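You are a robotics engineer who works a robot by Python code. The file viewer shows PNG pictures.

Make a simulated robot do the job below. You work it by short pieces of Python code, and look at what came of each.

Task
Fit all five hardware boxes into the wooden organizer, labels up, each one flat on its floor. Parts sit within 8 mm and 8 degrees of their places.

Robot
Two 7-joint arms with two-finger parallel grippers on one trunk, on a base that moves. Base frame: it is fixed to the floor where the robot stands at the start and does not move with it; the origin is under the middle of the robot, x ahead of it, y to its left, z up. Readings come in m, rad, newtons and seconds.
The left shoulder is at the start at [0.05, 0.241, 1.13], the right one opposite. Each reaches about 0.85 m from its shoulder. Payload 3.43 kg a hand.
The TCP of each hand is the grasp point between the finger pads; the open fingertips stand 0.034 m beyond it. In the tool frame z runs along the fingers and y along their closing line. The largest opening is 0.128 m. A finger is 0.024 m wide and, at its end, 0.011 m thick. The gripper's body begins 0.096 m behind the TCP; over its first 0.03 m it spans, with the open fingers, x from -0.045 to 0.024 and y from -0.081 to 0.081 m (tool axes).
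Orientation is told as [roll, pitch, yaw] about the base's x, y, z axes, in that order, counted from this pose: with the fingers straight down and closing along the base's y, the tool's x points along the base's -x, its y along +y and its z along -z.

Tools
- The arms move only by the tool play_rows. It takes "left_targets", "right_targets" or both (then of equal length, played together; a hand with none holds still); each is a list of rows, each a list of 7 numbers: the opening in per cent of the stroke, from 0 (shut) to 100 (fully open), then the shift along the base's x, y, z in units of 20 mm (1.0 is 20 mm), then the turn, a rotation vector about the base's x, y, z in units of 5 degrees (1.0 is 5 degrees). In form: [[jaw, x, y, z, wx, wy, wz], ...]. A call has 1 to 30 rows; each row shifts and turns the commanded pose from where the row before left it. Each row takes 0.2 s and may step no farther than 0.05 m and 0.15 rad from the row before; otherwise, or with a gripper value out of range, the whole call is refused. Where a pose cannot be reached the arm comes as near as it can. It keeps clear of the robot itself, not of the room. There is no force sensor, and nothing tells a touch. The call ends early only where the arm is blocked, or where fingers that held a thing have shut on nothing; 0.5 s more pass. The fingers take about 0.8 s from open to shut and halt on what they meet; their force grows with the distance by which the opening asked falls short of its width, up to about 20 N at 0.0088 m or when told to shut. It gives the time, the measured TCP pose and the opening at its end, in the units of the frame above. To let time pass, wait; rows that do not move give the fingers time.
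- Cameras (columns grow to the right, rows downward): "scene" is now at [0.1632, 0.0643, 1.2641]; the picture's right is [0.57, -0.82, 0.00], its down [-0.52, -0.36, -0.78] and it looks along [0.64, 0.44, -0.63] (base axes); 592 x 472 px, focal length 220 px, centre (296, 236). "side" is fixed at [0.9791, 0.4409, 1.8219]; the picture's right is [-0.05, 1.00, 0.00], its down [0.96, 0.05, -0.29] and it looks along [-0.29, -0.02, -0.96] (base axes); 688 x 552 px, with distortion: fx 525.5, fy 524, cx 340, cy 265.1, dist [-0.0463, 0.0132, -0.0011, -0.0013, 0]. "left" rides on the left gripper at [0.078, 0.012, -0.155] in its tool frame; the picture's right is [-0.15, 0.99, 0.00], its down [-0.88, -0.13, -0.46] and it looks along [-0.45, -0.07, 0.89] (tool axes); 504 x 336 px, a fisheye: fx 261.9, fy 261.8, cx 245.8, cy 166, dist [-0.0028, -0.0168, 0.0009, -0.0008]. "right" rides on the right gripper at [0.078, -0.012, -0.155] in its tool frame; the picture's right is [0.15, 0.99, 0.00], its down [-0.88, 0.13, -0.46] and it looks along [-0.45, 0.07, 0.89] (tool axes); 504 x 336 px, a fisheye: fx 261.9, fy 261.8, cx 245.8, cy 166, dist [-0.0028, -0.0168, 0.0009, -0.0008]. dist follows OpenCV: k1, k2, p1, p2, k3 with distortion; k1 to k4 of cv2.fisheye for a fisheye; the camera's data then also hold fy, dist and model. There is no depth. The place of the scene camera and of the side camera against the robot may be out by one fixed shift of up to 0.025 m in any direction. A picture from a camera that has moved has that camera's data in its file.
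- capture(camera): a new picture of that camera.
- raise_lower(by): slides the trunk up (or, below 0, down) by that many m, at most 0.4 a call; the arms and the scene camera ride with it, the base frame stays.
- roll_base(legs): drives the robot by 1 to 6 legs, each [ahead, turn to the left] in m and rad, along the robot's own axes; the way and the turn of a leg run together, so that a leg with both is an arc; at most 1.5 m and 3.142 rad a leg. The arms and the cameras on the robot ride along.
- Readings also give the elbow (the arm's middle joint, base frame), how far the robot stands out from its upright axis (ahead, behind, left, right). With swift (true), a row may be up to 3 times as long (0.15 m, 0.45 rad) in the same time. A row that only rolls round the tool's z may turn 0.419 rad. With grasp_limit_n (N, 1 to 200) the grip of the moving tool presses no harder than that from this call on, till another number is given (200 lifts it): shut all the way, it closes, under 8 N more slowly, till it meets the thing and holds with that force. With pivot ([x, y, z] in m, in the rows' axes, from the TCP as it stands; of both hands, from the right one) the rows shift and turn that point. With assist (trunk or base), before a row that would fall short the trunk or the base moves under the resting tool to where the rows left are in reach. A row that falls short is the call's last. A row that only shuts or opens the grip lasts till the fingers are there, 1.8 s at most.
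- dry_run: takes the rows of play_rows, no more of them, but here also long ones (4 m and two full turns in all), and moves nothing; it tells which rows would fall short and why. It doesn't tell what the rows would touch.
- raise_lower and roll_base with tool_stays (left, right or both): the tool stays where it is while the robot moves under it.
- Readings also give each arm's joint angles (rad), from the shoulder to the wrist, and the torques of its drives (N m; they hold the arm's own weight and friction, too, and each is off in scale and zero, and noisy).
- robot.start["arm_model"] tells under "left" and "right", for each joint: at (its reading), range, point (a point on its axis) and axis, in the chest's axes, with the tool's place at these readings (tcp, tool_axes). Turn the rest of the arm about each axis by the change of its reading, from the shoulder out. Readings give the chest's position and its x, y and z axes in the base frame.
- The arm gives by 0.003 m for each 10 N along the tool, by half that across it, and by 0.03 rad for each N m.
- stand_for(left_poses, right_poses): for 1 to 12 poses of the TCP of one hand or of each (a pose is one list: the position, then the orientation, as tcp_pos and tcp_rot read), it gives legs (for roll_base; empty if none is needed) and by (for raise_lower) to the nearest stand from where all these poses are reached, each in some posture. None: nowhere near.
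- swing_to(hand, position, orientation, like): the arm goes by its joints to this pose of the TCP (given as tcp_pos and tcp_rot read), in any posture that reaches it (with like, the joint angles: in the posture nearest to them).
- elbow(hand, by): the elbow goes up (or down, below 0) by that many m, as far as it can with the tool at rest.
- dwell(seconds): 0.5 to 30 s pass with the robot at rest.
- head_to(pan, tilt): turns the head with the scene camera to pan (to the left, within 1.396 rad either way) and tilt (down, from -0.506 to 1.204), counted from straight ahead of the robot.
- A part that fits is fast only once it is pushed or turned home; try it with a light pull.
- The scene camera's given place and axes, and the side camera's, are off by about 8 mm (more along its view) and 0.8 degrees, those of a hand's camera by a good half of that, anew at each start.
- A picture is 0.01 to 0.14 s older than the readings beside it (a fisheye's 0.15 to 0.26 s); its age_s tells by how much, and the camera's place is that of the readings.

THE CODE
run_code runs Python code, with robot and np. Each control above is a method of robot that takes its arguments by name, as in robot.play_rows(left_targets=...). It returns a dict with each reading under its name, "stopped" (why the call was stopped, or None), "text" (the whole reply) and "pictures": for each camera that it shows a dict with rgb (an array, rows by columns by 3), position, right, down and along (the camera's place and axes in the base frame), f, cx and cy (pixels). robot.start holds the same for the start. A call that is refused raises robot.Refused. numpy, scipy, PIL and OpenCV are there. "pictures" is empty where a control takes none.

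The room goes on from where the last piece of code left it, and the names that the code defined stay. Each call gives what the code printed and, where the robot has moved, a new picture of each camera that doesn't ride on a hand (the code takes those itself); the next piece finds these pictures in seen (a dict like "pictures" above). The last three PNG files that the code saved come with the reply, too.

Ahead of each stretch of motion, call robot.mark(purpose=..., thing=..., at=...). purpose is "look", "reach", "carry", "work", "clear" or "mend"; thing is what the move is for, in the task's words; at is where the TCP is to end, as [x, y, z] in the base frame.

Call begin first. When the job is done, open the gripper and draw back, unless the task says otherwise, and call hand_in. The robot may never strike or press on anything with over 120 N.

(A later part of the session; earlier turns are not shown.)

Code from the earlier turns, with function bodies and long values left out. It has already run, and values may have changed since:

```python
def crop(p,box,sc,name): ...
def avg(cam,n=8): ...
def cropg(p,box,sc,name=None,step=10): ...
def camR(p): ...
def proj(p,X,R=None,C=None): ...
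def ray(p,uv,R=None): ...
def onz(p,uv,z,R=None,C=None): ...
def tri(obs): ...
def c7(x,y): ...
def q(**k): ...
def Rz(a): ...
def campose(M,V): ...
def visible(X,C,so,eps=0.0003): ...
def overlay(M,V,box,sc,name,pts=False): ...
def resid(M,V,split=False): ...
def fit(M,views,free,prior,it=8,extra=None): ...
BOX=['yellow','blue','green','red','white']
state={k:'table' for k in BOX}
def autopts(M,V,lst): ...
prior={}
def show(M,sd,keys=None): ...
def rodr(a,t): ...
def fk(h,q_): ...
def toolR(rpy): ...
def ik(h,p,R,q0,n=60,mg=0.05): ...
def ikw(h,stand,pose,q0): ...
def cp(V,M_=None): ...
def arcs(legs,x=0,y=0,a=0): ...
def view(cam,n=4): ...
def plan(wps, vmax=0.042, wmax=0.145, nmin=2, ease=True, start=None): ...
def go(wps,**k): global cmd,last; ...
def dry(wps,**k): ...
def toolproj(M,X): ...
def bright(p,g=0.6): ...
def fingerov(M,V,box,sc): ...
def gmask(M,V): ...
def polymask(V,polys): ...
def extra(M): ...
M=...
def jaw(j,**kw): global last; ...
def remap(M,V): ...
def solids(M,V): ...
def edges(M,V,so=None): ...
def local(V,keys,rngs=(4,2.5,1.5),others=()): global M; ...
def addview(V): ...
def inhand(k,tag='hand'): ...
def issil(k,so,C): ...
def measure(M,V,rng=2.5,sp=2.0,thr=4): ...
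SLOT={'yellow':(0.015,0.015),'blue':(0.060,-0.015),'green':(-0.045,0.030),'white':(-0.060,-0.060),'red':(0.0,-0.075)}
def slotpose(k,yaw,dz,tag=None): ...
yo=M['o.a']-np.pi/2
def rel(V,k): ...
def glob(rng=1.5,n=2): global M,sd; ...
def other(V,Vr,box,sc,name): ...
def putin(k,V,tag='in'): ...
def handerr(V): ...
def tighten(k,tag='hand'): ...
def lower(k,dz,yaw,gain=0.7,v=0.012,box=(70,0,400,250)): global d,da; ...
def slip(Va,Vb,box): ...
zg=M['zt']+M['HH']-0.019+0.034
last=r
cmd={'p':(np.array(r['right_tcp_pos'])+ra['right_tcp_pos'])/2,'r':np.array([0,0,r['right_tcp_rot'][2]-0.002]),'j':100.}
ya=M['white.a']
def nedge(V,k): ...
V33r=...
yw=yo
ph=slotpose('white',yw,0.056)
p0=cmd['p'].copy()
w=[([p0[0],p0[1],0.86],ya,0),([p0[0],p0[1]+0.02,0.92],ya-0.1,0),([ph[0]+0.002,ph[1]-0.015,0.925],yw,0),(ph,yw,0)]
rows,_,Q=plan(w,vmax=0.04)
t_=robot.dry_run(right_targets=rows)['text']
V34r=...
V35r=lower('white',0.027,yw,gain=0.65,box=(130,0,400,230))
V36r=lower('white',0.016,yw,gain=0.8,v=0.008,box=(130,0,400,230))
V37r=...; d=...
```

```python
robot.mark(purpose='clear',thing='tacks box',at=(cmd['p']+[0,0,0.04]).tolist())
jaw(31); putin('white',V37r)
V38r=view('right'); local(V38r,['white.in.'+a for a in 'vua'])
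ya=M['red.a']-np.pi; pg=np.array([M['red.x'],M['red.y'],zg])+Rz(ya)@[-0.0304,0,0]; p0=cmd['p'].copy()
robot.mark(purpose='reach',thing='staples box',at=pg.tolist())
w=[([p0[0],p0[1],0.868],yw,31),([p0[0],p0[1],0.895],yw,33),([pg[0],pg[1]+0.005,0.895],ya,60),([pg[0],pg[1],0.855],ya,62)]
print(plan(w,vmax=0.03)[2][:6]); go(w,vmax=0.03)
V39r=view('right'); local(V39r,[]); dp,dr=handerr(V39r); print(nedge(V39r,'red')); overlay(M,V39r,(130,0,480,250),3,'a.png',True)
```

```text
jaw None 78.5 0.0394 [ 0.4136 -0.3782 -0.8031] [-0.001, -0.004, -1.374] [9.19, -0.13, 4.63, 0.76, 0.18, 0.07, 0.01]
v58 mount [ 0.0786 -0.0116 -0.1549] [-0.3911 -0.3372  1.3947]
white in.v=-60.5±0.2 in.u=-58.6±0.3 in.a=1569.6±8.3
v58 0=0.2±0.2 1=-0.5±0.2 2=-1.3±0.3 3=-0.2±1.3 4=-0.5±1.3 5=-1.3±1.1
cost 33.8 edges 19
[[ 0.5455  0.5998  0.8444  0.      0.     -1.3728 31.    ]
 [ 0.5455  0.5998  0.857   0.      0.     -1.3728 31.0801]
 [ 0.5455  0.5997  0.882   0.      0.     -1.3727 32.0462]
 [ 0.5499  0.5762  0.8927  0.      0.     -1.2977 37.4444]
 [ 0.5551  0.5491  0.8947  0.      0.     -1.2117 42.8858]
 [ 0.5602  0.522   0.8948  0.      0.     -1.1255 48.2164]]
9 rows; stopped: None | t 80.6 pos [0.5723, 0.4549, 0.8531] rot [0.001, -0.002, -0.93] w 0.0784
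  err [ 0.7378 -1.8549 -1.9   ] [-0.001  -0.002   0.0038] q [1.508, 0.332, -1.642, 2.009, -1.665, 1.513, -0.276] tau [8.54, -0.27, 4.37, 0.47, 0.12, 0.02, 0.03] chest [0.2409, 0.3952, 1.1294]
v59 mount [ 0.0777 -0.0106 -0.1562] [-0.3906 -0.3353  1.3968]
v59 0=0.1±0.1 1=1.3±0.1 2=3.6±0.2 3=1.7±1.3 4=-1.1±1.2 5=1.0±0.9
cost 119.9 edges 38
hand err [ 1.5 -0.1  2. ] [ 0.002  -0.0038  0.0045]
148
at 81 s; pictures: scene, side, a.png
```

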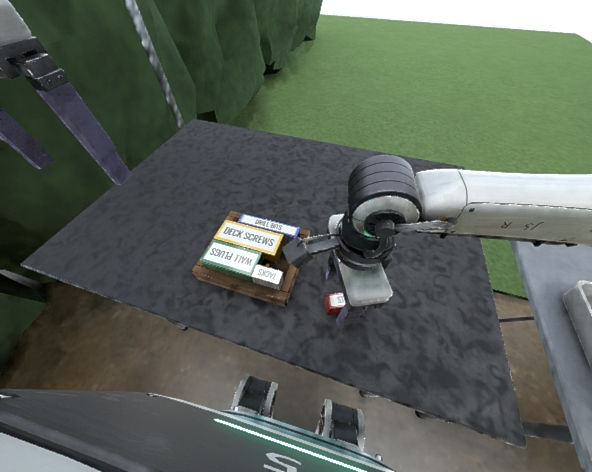

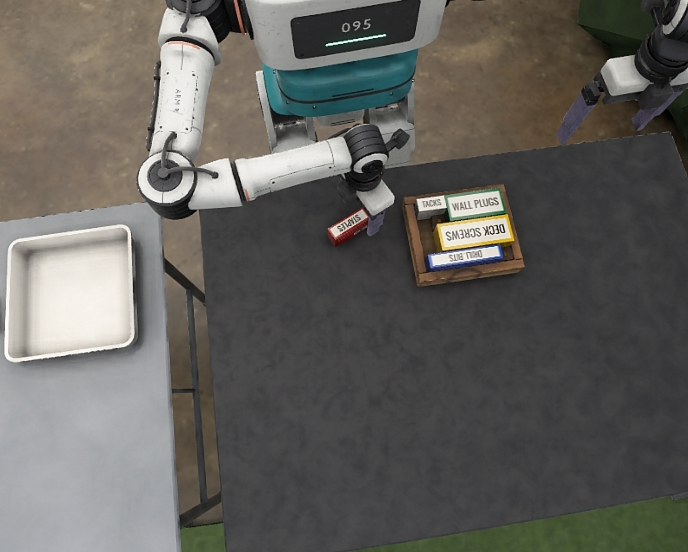

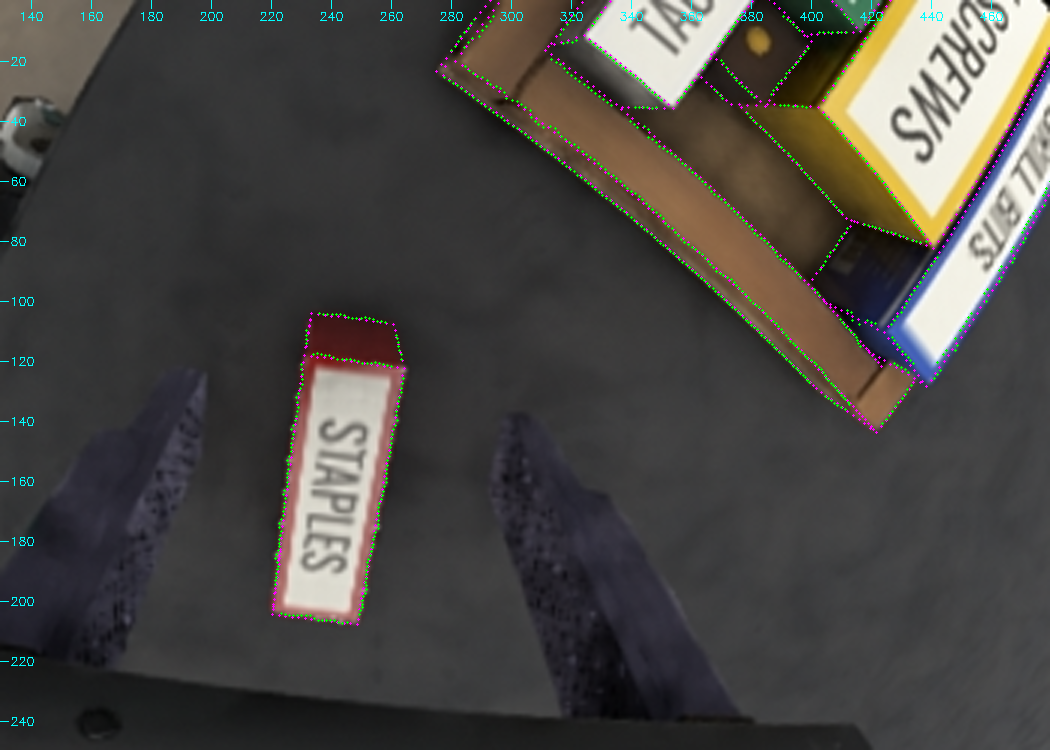

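```python
pq=pg-0.6*dp*[1,1,0]; go([(pq,ya-0.002,55)],vmax=0.016)
V40r=view('right'); local(V40r,[]); dp,dr=handerr(V40r); print(nedge(V40r,'red')); overlay(M,V40r,(130,0,480,250),3,'a.png',True)
if np.linalg.norm(dp)<0.004 and nedge(V40r,'red')>70 and abs(last['right_tcp_pos'][2]-pq[2])<0.003:
    jaw(0); V41r=view('right'); V41r['skip']=('red',); local(V41r,[]); dp,dr=handerr(V41r)
    c0=cmd['p'].copy(); cmd['p']=c0+dp; inhand('red'); cmd['p']=c0; tighten('red'); V41r['skip']=(); V41r['state']=dict(state)
    local(V41r,[f'red.hand.{i}' for i in range(6)]); overlay(M,V41r,(170,80,330,240),6,'c.png',True)
```

```text
4 rows; stopped: None | t 81.8 pos [0.572, 0.4553, 0.8214] rot [0.002, -0.001, -0.931] w 0.0715
  err [ 1.354  -1.5035 -0.9444] [ 0.0004 -0.0022  0.0048] q [1.452, 0.326, -1.698, 1.99, -1.742, 1.468, -0.278] tau [8.46, 0.64, 4.36, 1.22, 0.12, 0.01, -0.02] chest [0.2409, 0.3951, 1.1294]
v60 mount [ 0.0782 -0.011  -0.1562] [-0.3897 -0.3381  1.3953]
v60 0=-0.6±0.1 1=0.4±0.1 2=-0.5±0.2 3=-0.6±1.3 4=0.9±1.2 5=0.0±0.8
cost 89.7 edges 37
hand err [ 1.2 -0.7 -1.1] [-0.0003 -0.0015  0.0049]
142
jaw None 82.8 0.0277 [ 1.254  -1.5035 -0.8444] [0.002, -0.001, -0.931] [8.56, -0.3, 4.2, 0.75, 0.23, 0.19, -0.05]
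v61 mount [ 0.0781 -0.011  -0.1563] [-0.3896 -0.3375  1.3953]
v61 0=-0.4±0.2 1=-0.0±0.2 2=-1.5±0.3 3=-0.7±1.3 4=1.0±1.2 5=-0.6±1.1
cost 83.9 edges 31
hand err [ 1.3 -1.2 -2. ] [-0.0002 -0.0014  0.0043]
[-0.0293  0.0004  0.0375  3.1416  0.      0.002 ]
red hand.0=-28.8±0.2 hand.1=-0.1±0.2 hand.2=37.5±0.3 hand.3=3141.2±3.9 hand.4=-1.1±3.4 hand.5=-1.5±4.7
v61 0=-0.4±0.2 1=-0.0±0.2 2=-1.5±0.3 3=-0.8±1.3 4=1.0±1.2 5=-0.6±1.1
cost 87.6 edges 36
at 83 s; pictures: scene, side, a.png, c.png
```

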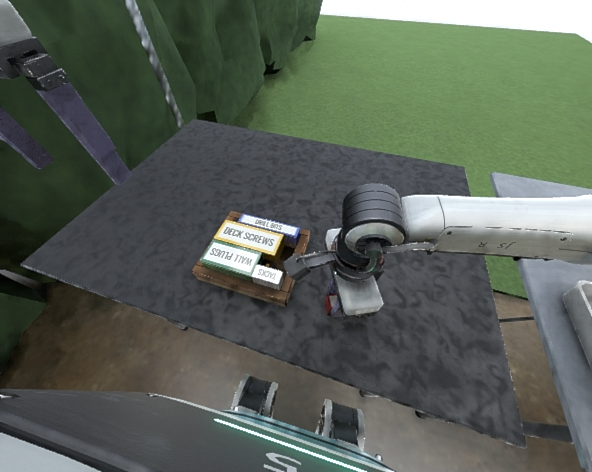

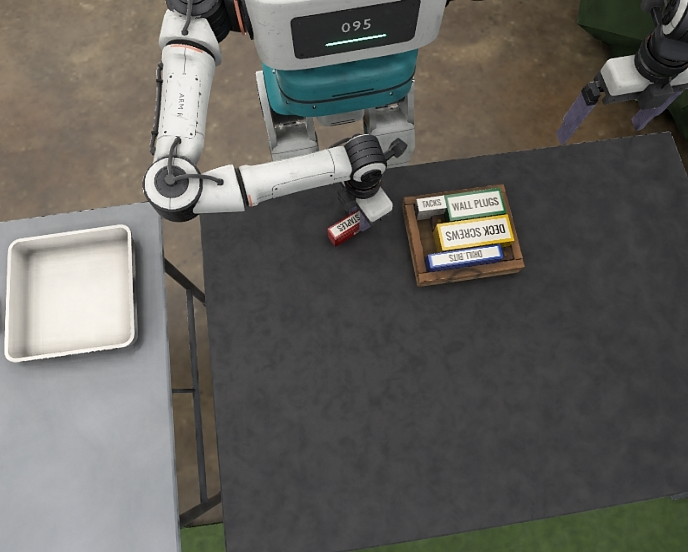

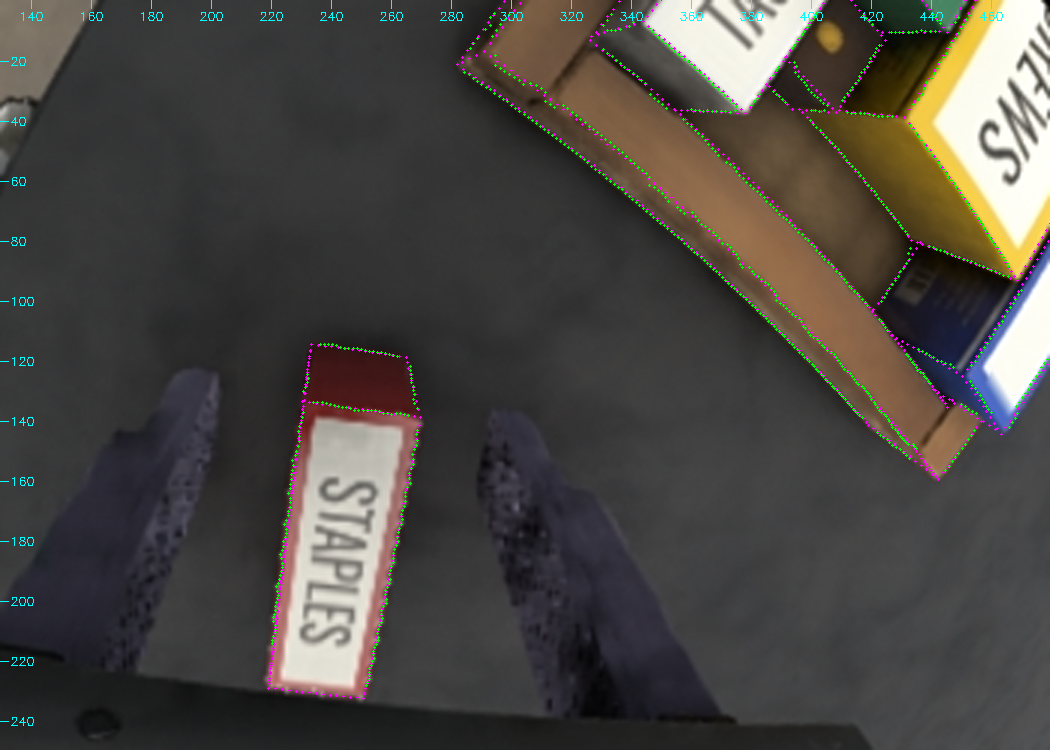

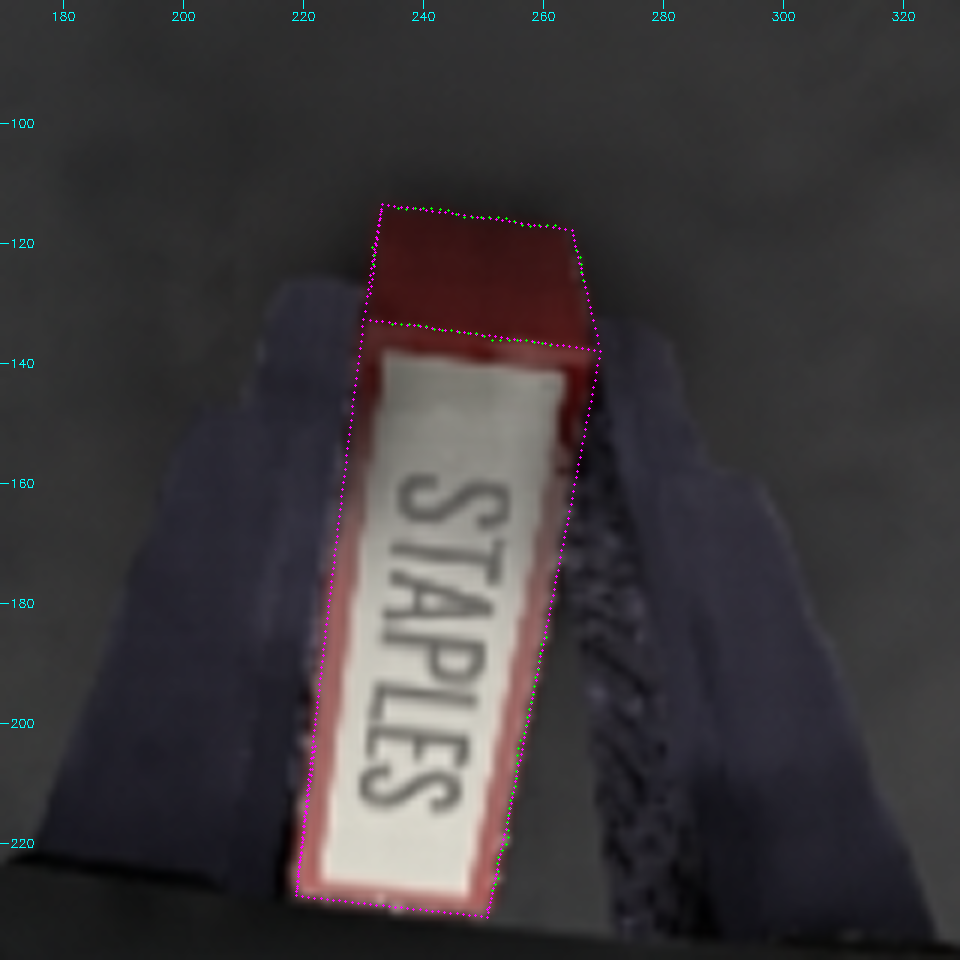

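```python
SLOT['red']=(-0.0005,-0.075); yr=M['o.a']
ph=slotpose('red',yr,0.056)-[0.0011,-0.0012,-0.001]; p0=cmd['p'].copy(); print(ph)
w=[([p0[0],p0[1],0.86],ya,0),([p0[0],p0[1]+0.01,0.915],ya+0.2,0),([ph[0],ph[1]-0.004,0.92],yr,0),(ph,yr,0)]
rows,_,Q=plan(w,vmax=0.03); t_=robot.dry_run(right_targets=rows)['text']; print(t_)
if t_.startswith('every row'):
    robot.mark(purpose='carry',thing='staples box',at=slotpose('red',yr,0).tolist())
    go(w,vmax=0.03)
```

```text
[0.5788 0.5914 0.8982]
every row is in reach
12 rows; stopped: None | t 85.6 pos [0.5787, 0.5918, 0.8988] rot [-0.001, -0.001, 0.203] w 0.0277
  err [-0.0575  0.3907  0.5809] [-0.0008 -0.0012  0.0046] q [1.574, -0.087, -1.559, 1.489, -1.571, 1.583, -1.515] tau [10.11, 0.87, 5.2, 0.48, 0.13, 0.0, 0.05] chest [0.241, 0.3952, 1.1294]
at 86 s; pictures: scene, side
```

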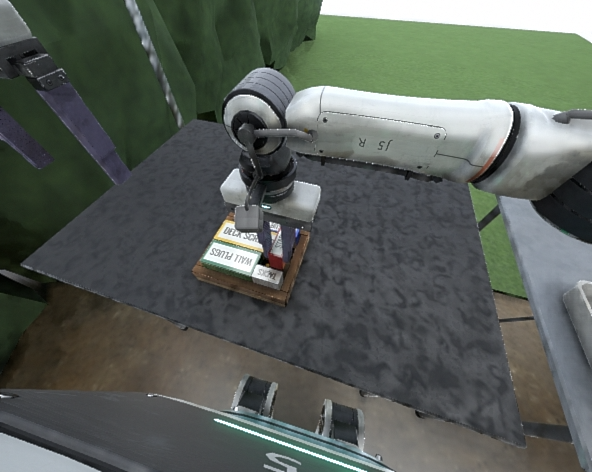

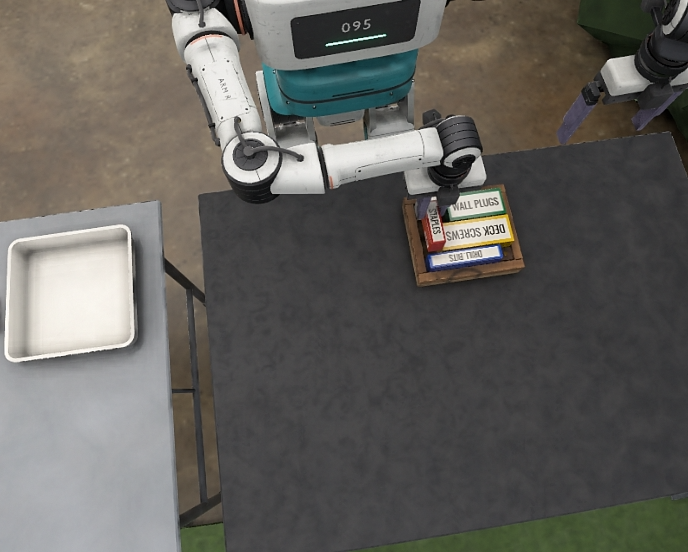

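```python
V42r=view('right'); slip(V41r,V42r,(230,155,252,220)); Vc=view('scene'); Vs=view('side')
local(V42r,[f'red.hand.{i}' for i in range(6)],others=[V41r]); d,da=rel(V42r,'red'); handerr(V42r)
overlay(M,V42r,(150,30,420,240),5,'a.png',True); other(Vc,V42r,(170,180,340,330),7,'b.png'); other(Vs,V42r,(390,165,490,295),8,'c.png')
```

```text
v62 mount [ 0.0782 -0.0107 -0.1551] [-0.3913 -0.3349  1.3958]
slip px [0 0] 0.894
red hand.0=-28.8±0.2 hand.1=-0.3±0.1 hand.2=37.5±0.3 hand.3=3141.5±3.9 hand.4=-1.8±3.0 hand.5=-0.9±3.9
v62 0=0.7±0.2 1=-1.8±0.2 2=-0.7±0.4 3=-0.4±1.3 4=-0.5±1.4 5=-2.4±1.2
cost 127.9 edges 18
red offset v,u,z mm [-0.75  0.72 56.63] dyaw 0.0014 tilt [ 0.0009 -0.0002  1.    ]
[[42.6, -60.3, 56.6], [-45.1, -60.5, 56.7], [-45.1, -88.2, 56.7], [42.6, -88.1, 56.6]]
hand err [ 0.3 -0.6 -0.4] [ 0.0003 -0.0009  0.0024]
at 86 s; pictures: a.png, b.png, c.png
```

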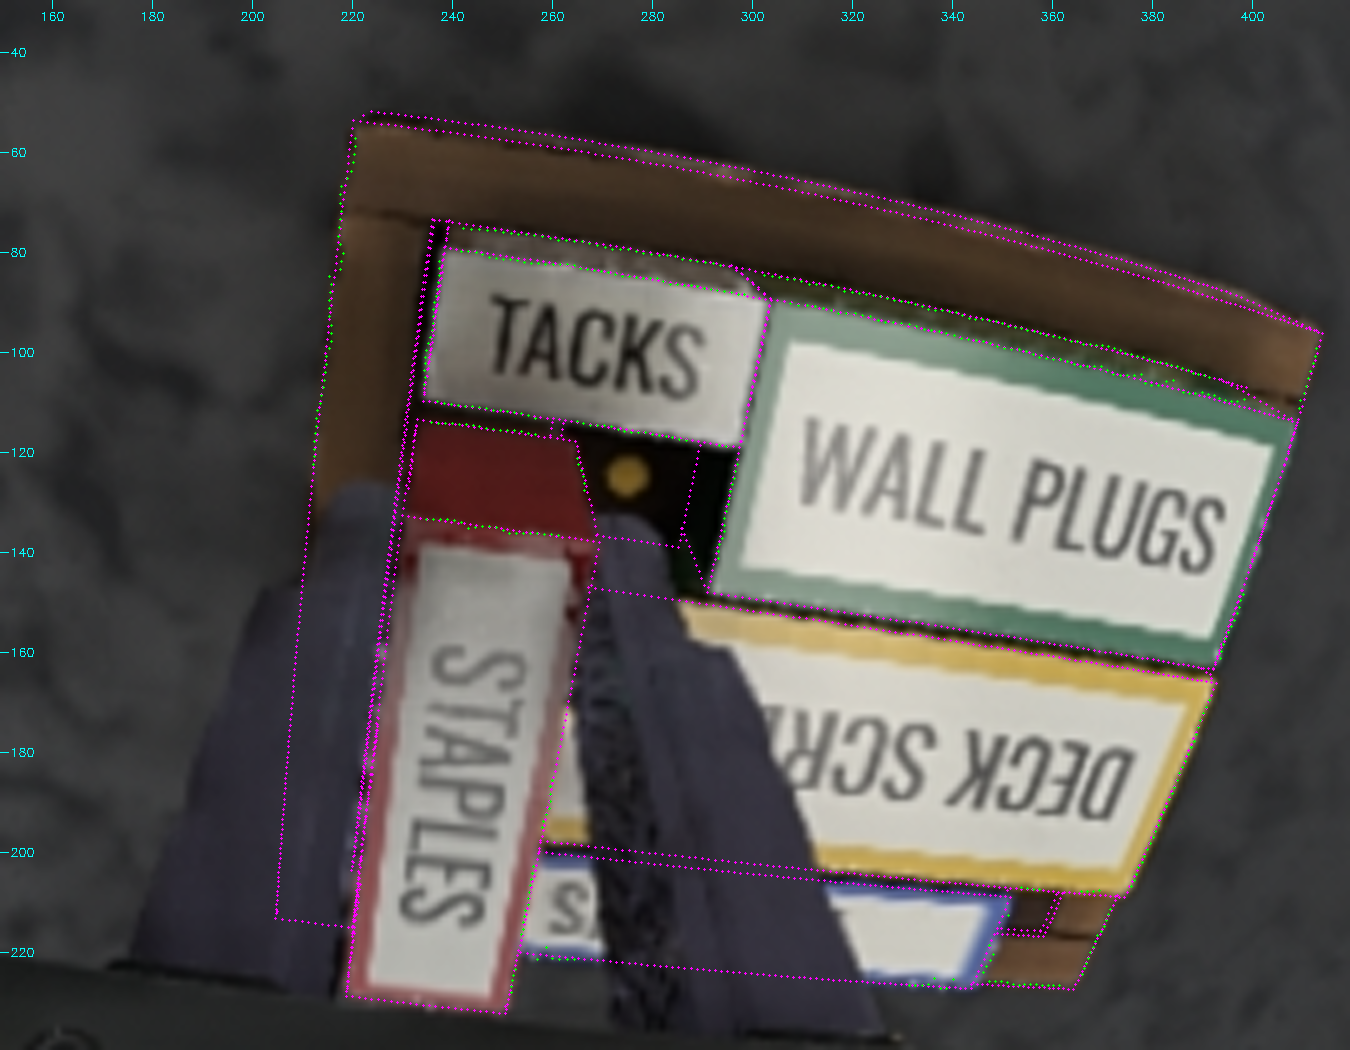

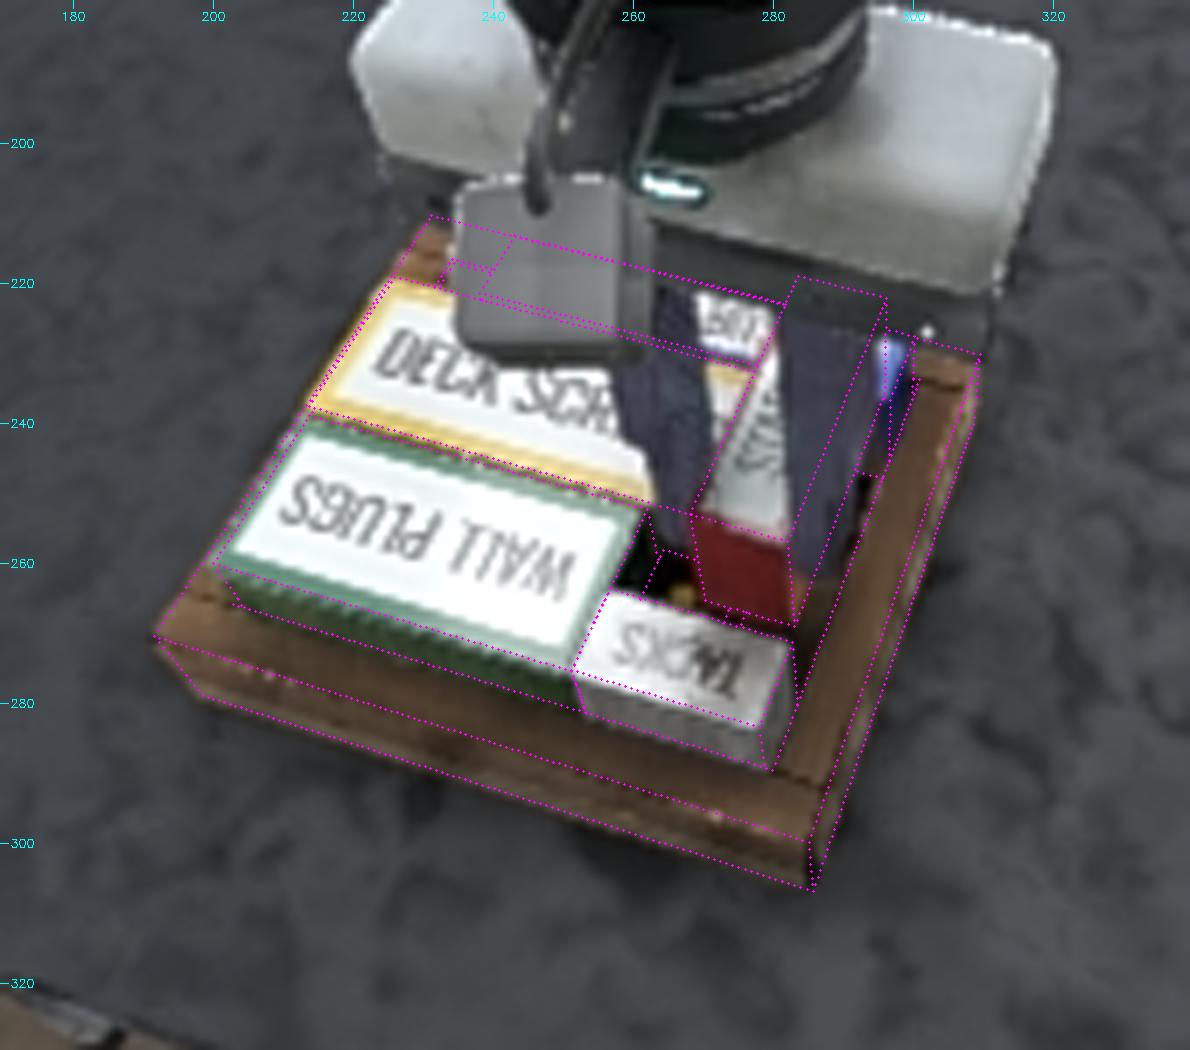

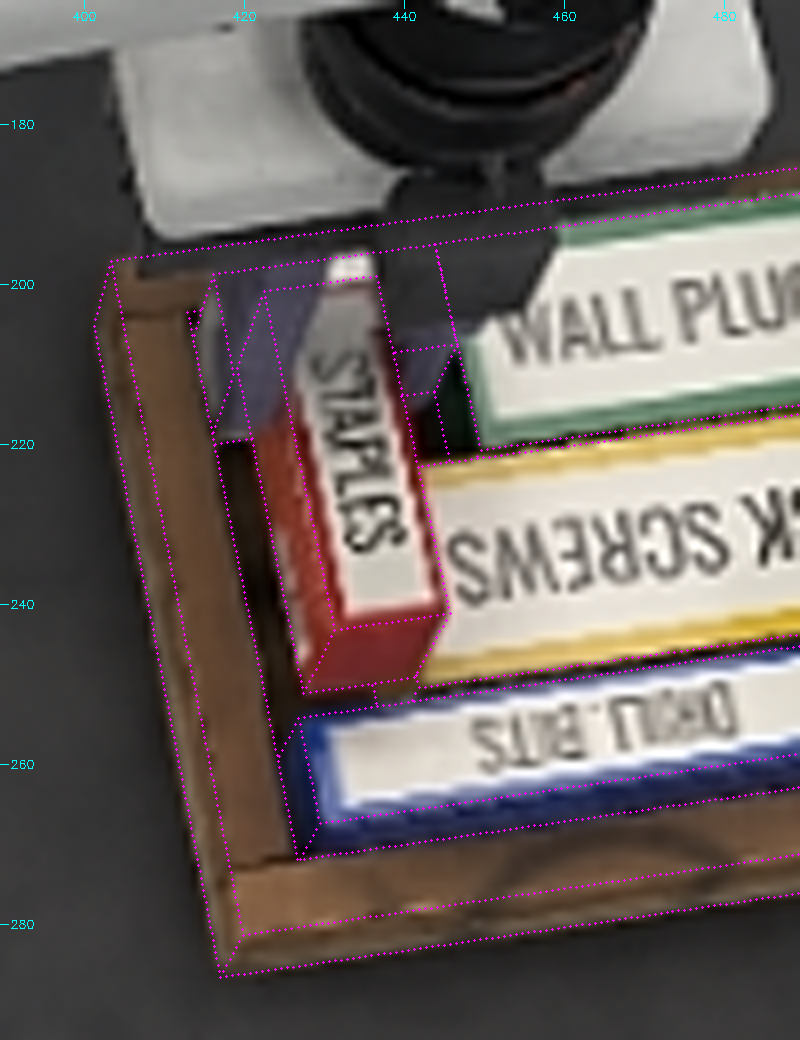

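```python
bx=(150,30,420,240); tb=(230,155,252,220)
SLOT['red']=(-0.0002,-0.075); d,da=rel(V42r,'red')
V43r=lower('red',0.042,yr,gain=1.0,v=0.008,box=bx)
if slip(V42r,V43r,tb)==0 and abs(d[2]-0.042)<0.0022 and np.hypot(*d[:2])<0.002:
    SLOT['red']=(-0.0008,-0.075); d,da=rel(V43r,'red')
    V44r=lower('red',0.016,yr,gain=0.8,v=0.011,box=bx)
    if slip(V42r,V44r,tb)==0 and abs(d[2]-0.016)<0.0022:
        V45r=lower('red',0.0005,yr,gain=0.6,v=0.009,box=bx); slip(V42r,V45r,tb)
```

```text
red offset v,u,z mm [-1.05  0.72 56.63] dyaw 0.0014 tilt [ 0.0009 -0.0002  1.    ]
[[42.6, -60.3, 56.6], [-45.1, -60.5, 56.7], [-45.1, -88.2, 56.7], [42.6, -88.1, 56.6]]
4 rows; stopped: None | t 86.7 pos [0.58, 0.59, 0.8827] rot [0.001, -0.001, 0.201] w 0.0277
  err [ 0.0732 -0.9149 -0.8891] [ 0.0012 -0.0008  0.0026] q [1.55, -0.082, -1.583, 1.491, -1.592, 1.557, -1.517] tau [9.99, 0.88, 5.1, 0.19, 0.09, 0.03, 0.01] chest [0.241, 0.3952, 1.1294]
v65 mount [ 0.0771 -0.0117 -0.1556] [-0.391  -0.3369  1.3968]
v65 0=-0.3±0.2 1=-0.3±0.2 2=-0.7±0.3 3=0.4±1.3 4=0.1±1.4 5=0.1±1.1
cost 30.0 edges 19
red offset v,u,z mm [-0.09 -0.11 40.86] dyaw 0.0012 tilt [ 0.0008 -0.0026  1.    ]
[[43.6, -61.2, 40.9], [-44.2, -61.3, 40.9], [-44.1, -89.1, 40.9], [43.6, -89.0, 40.8]]
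hand err [ 0.2 -0.8 -1.5] [ 0.0026 -0.0006  0.0022]
{('t', 0): 0.37, ('t', 1): -0.06, ('v', 1): -0.31}
slip px [0 0] 0.998
red offset v,u,z mm [ 0.51 -0.11 40.86] dyaw 0.0012 tilt [ 0.0008 -0.0026  1.    ]
[[43.6, -61.2, 40.9], [-44.2, -61.3, 40.9], [-44.1, -89.1, 40.9], [43.6, -89.0, 40.8]]
4 rows; stopped: None | t 87.9 pos [0.5793, 0.5902, 0.8581] rot [0.001, -0.001, 0.201] w 0.0277
  err [-0.2058 -0.7239 -0.6253] [ 0.0012 -0.0008  0.0026] q [1.511, -0.086, -1.621, 1.484, -1.627, 1.52, -1.518] tau [9.95, 0.37, 4.98, 0.79, 0.08, 0.01, 0.04] chest [0.241, 0.3952, 1.1294]
v66 mount [ 0.078  -0.0113 -0.157 ] [-0.3903 -0.3365  1.394 ]
v66 0=1.6±0.1 1=-0.2±0.2 2=-1.5±0.3 3=-0.3±1.3 4=-0.9±1.4 5=-0.4±1.1
cost 40.0 edges 18
red offset v,u,z mm [ 1.28  0.16 16.21] dyaw 0.0022 tilt [ 0.0001 -0.0012  1.    ]
[[44.3, -60.9, 16.2], [-43.4, -61.0, 16.2], [-43.4, -88.8, 16.2], [44.4, -88.6, 16.2]]
hand err [ 1.3 -0.4 -1.3] [ 0.0014 -0.0015  0.0031]
{('t', 0): 0.37, ('t', 1): 0.0}
slip px [0 0] 0.995
4 rows; stopped: None | t 89.1 pos [0.5795, 0.5902, 0.8431] rot [-0.001, 0.0, 0.201] w 0.0277
  err [ 0.7258 -0.4775  0.0812] [-0.001  -0.0002  0.0026] q [1.489, -0.087, -1.644, 1.478, -1.648, 1.497, -1.518] tau [9.16, -0.5, 4.8, 0.26, 0.02, 0.08, -0.06] chest [0.2408, 0.3951, 1.1295]
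v67 mount [ 0.0771 -0.012  -0.1554] [-0.3923 -0.3344  1.3958]
v67 0=-0.2±0.1 1=-0.5±0.1 2=-1.0±0.3 3=-0.0±1.3 4=-0.3±1.4 5=-0.3±1.0
cost 45.2 edges 20
red offset v,u,z mm [-0.1   0.01  0.82] dyaw 0.0017 tilt [ 0.0018 -0.0011  1.    ]
[[42.9, -61.0, 0.7], [-44.8, -61.2, 0.9], [-44.7, -89.0, 0.9], [43.0, -88.8, 0.7]]
hand err [ 0.8 -0.5 -1. ] [0.0009 0.0002 0.0026]
{('t', 0): -0.37, ('t', 1): 0.19}
slip px [0 0] 0.995
at 89 s; pictures: scene, side, a.png
```

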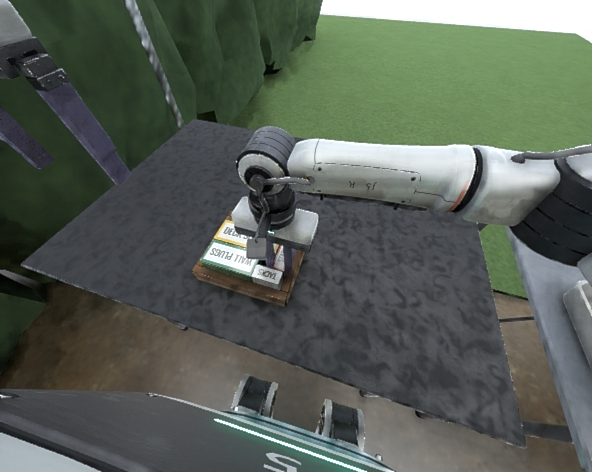

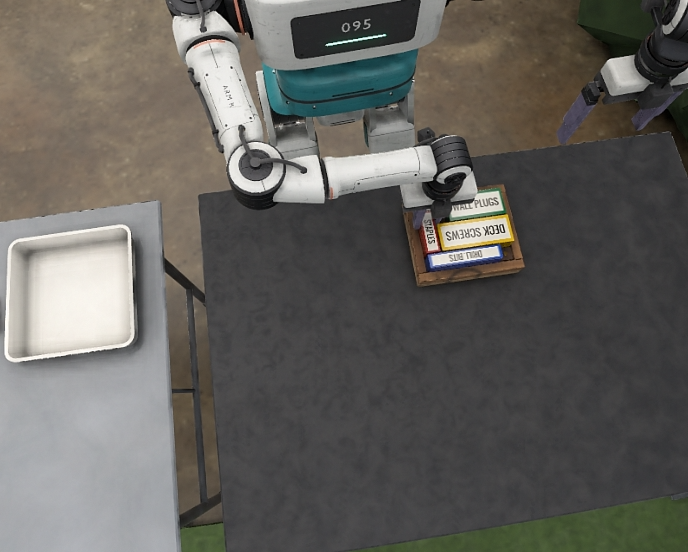

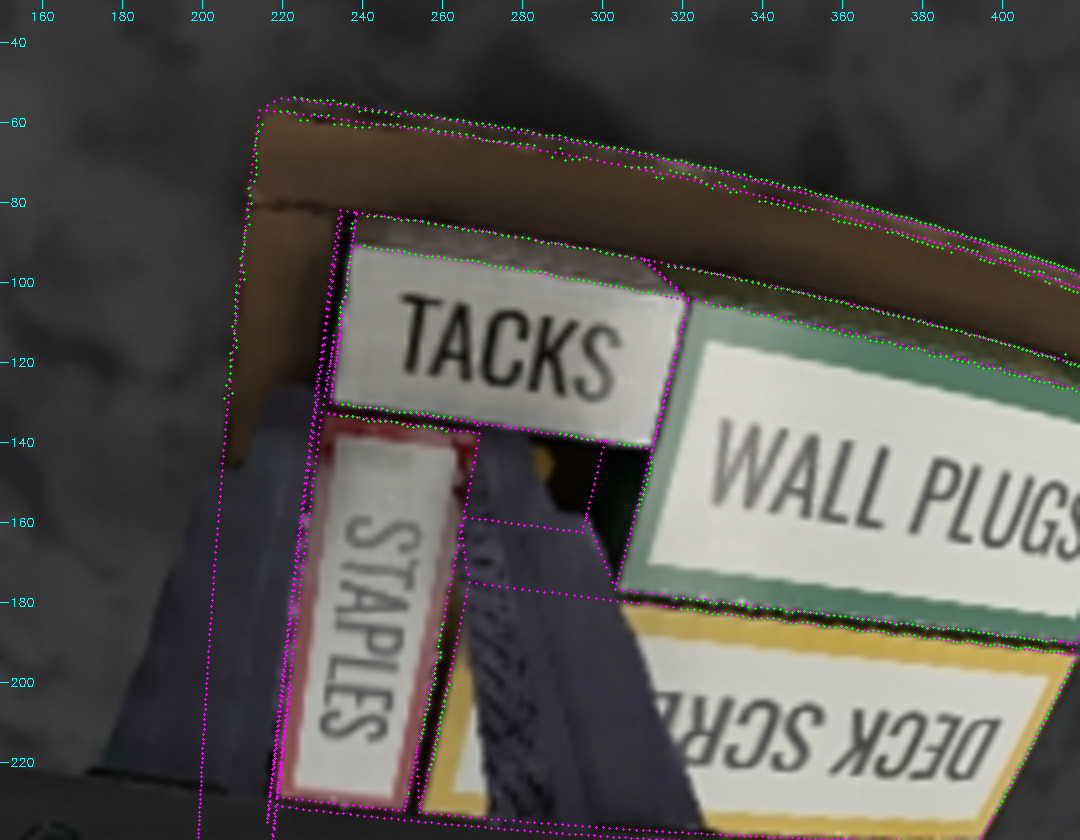

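```python
p0=cmd['p'].copy(); pe=[0.60,0.40,0.99]
robot.mark(purpose='clear',thing='staples box',at=pe)
jaw(30); putin('red',V45r)
w=[([p0[0],p0[1],0.875],yr,30),([p0[0],p0[1],0.90],yr,30),([p0[0],p0[1]-0.01,0.97],yr,60),(pe,yr,100)]
print(plan(w,vmax=0.03)[2][:5]); go(w,vmax=0.03)
Vr=view('right'); Vl=view('left'); Vc=view('scene'); Vs=view('side')
keys=[f'{k}.in.{a}' for k in BOX for a in 'vua']
for k in keys: prior[k]=(M[k],0.05 if k.endswith('.a') else 0.005)
for V in(Vr,Vc): local(V,[],rngs=(2.5,1.5))
local(Vs,keys,rngs=(1.2,),others=[Vr,Vc])
overlay(M,Vr,(290,60,490,240),6,'a.png'); overlay(M,Vc,(180,195,325,320),8,'b.png'); overlay(M,Vs,(390,170,540,295),8,'c.png');
```

```text
jaw None 89.9 0.0387 [ 0.8258 -0.5775 -0.3188] [-0.001, -0.001, 0.201] [9.27, 0.3, 4.62, 0.93, 0.16, 0.03, 0.01]
[[ 0.5788  0.5907  0.843   0.      0.      0.1984 30.    ]
 [ 0.5788  0.5907  0.8558  0.      0.      0.1984 30.    ]
 [ 0.5788  0.5907  0.8813  0.      0.      0.1984 30.    ]
 [ 0.5788  0.589   0.9093  0.      0.      0.1984 34.951 ]
 [ 0.5788  0.5852  0.9371  0.      0.      0.1984 45.9228]]
12 rows; stopped: None | t 92.7 pos [0.5991, 0.3994, 0.9902] rot [0.0, -0.004, 0.201] w 0.1279
  err [-0.9 -0.6  0.2] [ 0.0008 -0.0039  0.0026] q [1.681, 0.518, -1.354, 2.058, -1.363, 1.763, -1.522] tau [8.5, -0.22, 4.06, -0.39, 0.24, 0.14, 0.05] chest [0.2408, 0.395, 1.1294]
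v68 mount [ 0.077  -0.0112 -0.1551] [-0.3923 -0.3354  1.3958]
v69 mount [ 0.0764  0.0105 -0.154 ] [-0.3506 -0.4059  1.6823]
v68 0=-0.2±0.4 1=0.3±0.4 2=-0.0±0.5 3=0.1±1.2 4=0.4±1.4 5=0.2±1.2
cost 32.2 edges 19
v70 0=0.8±0.5 1=0.2±0.5 2=0.0±0.6 3=0.0±1.1 4=-1.4±1.1 5=-0.4±1.3
cost 25.2 edges 19
yellow in.v=14.4±0.3 in.u=16.6±0.5 in.a=1567.9±5.1
blue in.v=60.4±0.5 in.u=-13.9±0.4 in.a=1568.8±12.5
green in.v=-46.5±0.3 in.u=29.6±0.3 in.a=1573.6±8.6
red in.v=-0.9±5.0 in.u=-74.6±0.5 in.a=-3149.5±16.4
white in.v=-60.6±0.2 in.u=-59.0±0.3 in.a=1563.4±15.0
cost 76.4 edges 26
at 93 s; pictures: scene, side, a.png, b.png, c.png
```

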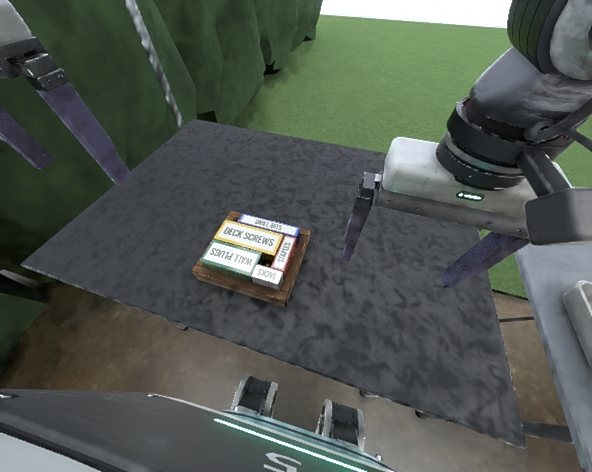

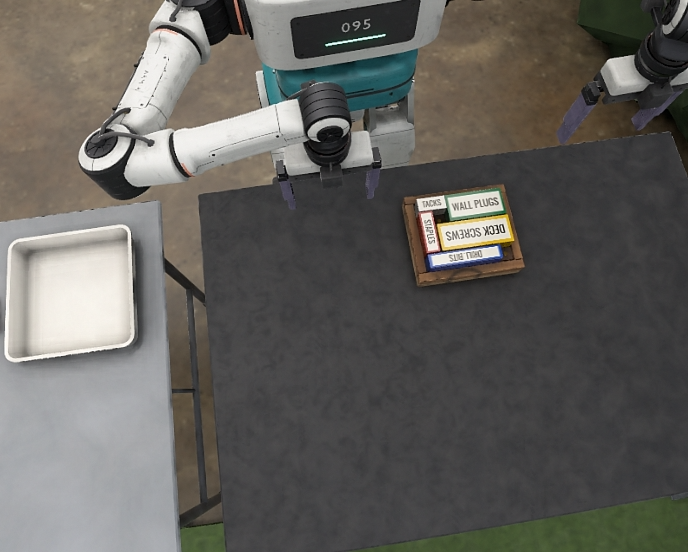

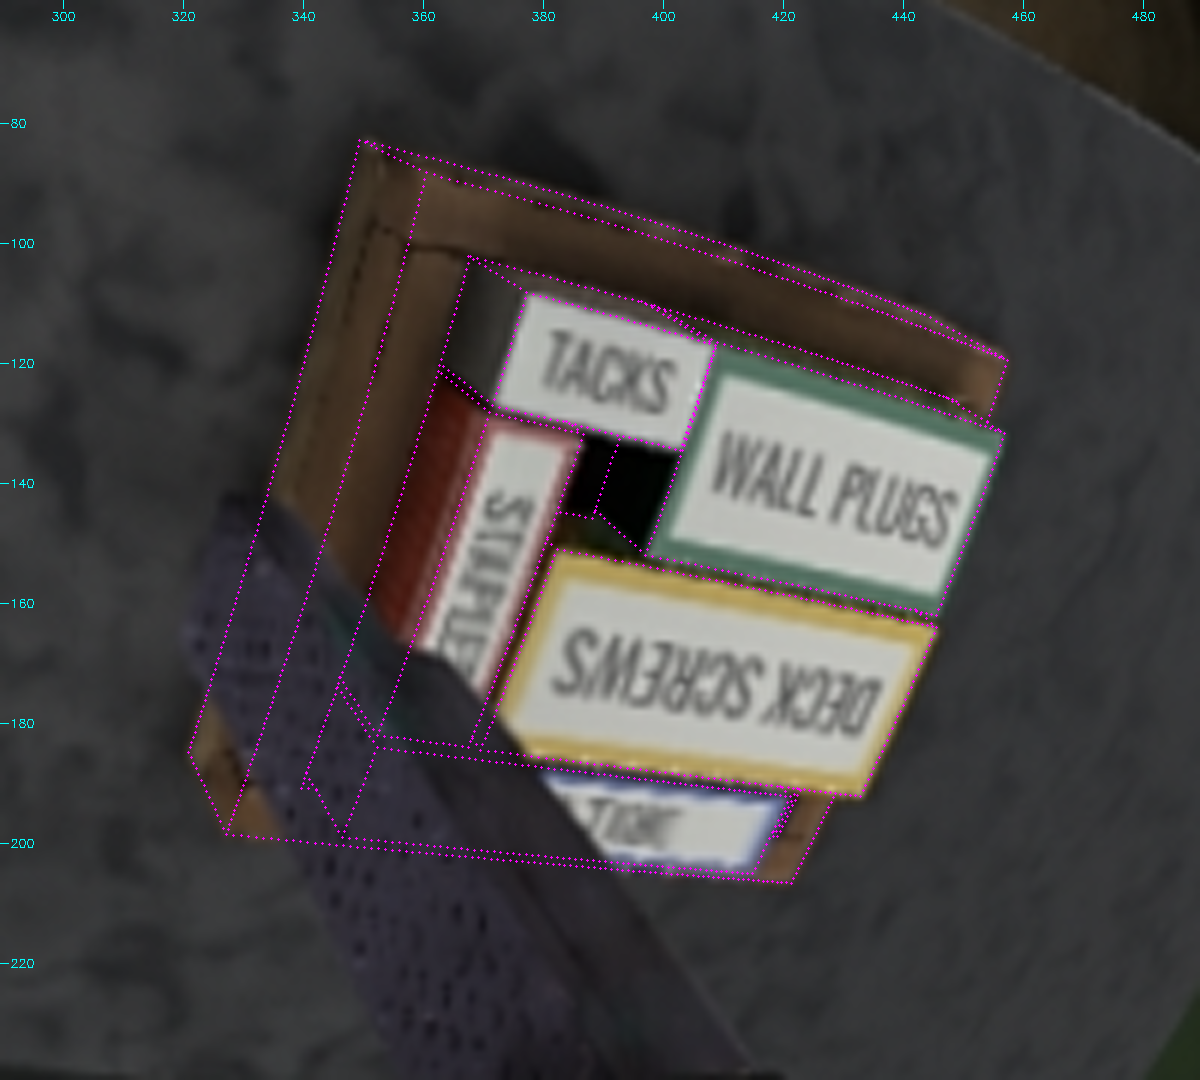

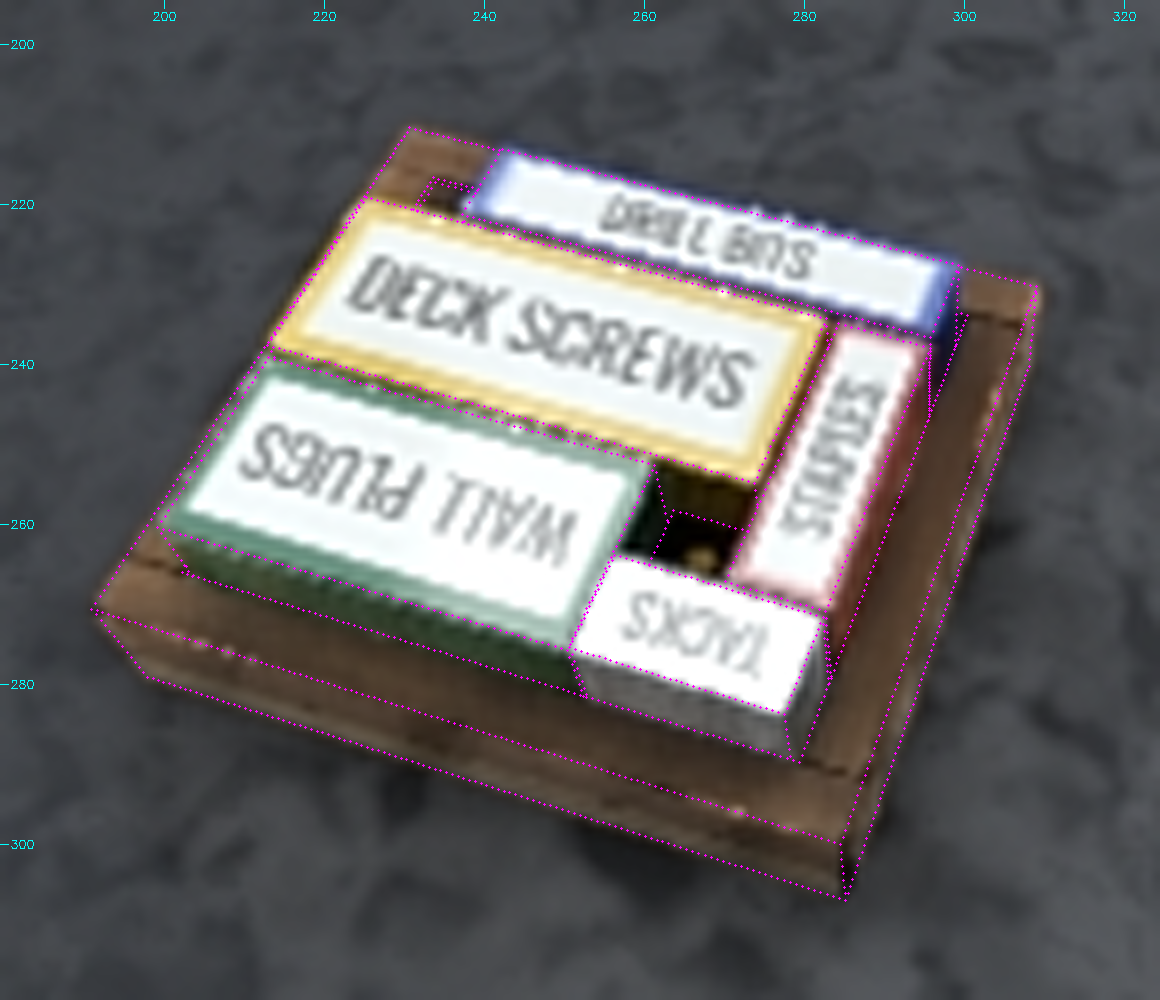

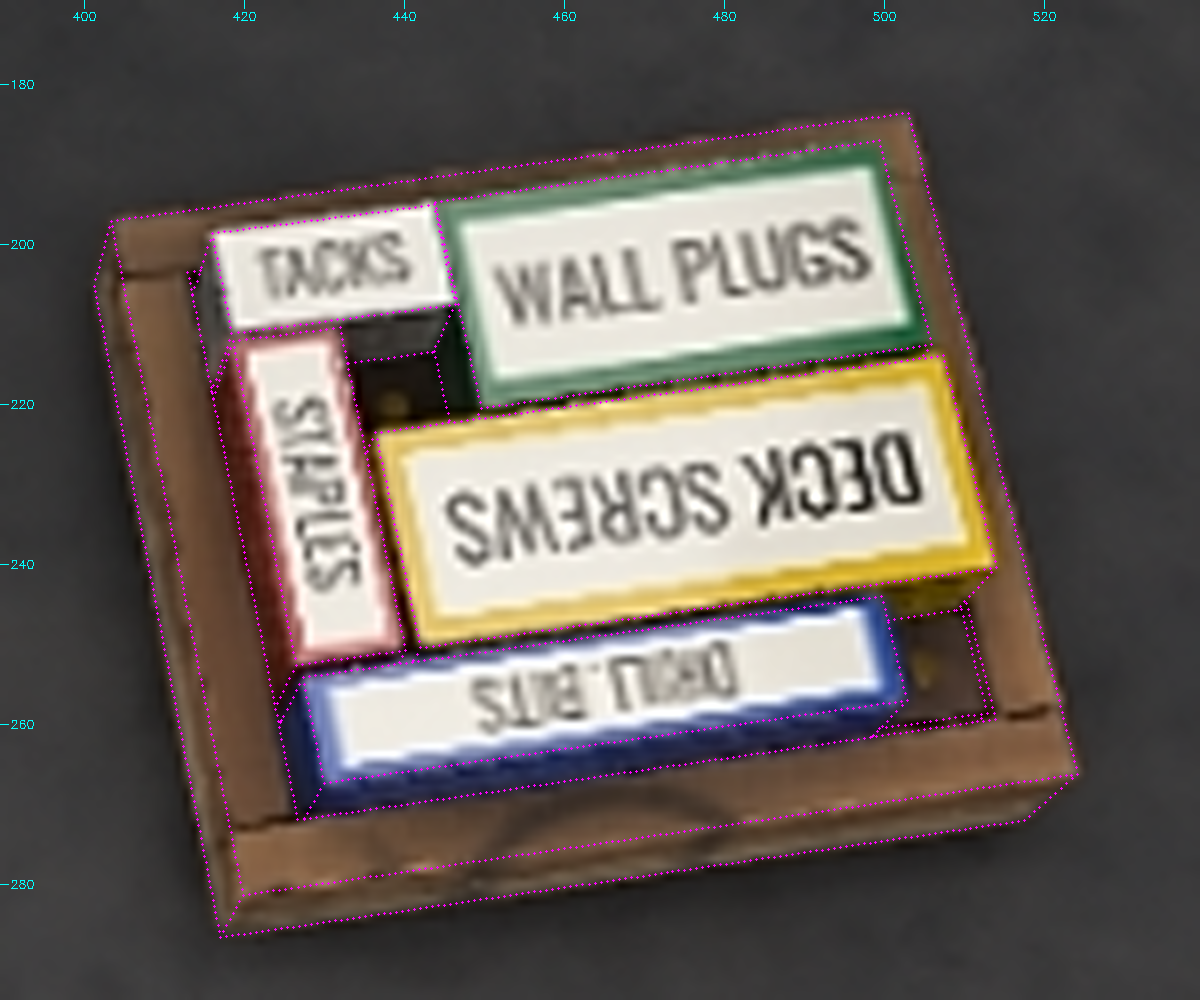

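Request:
hand_in()

```text
Handed in.
```

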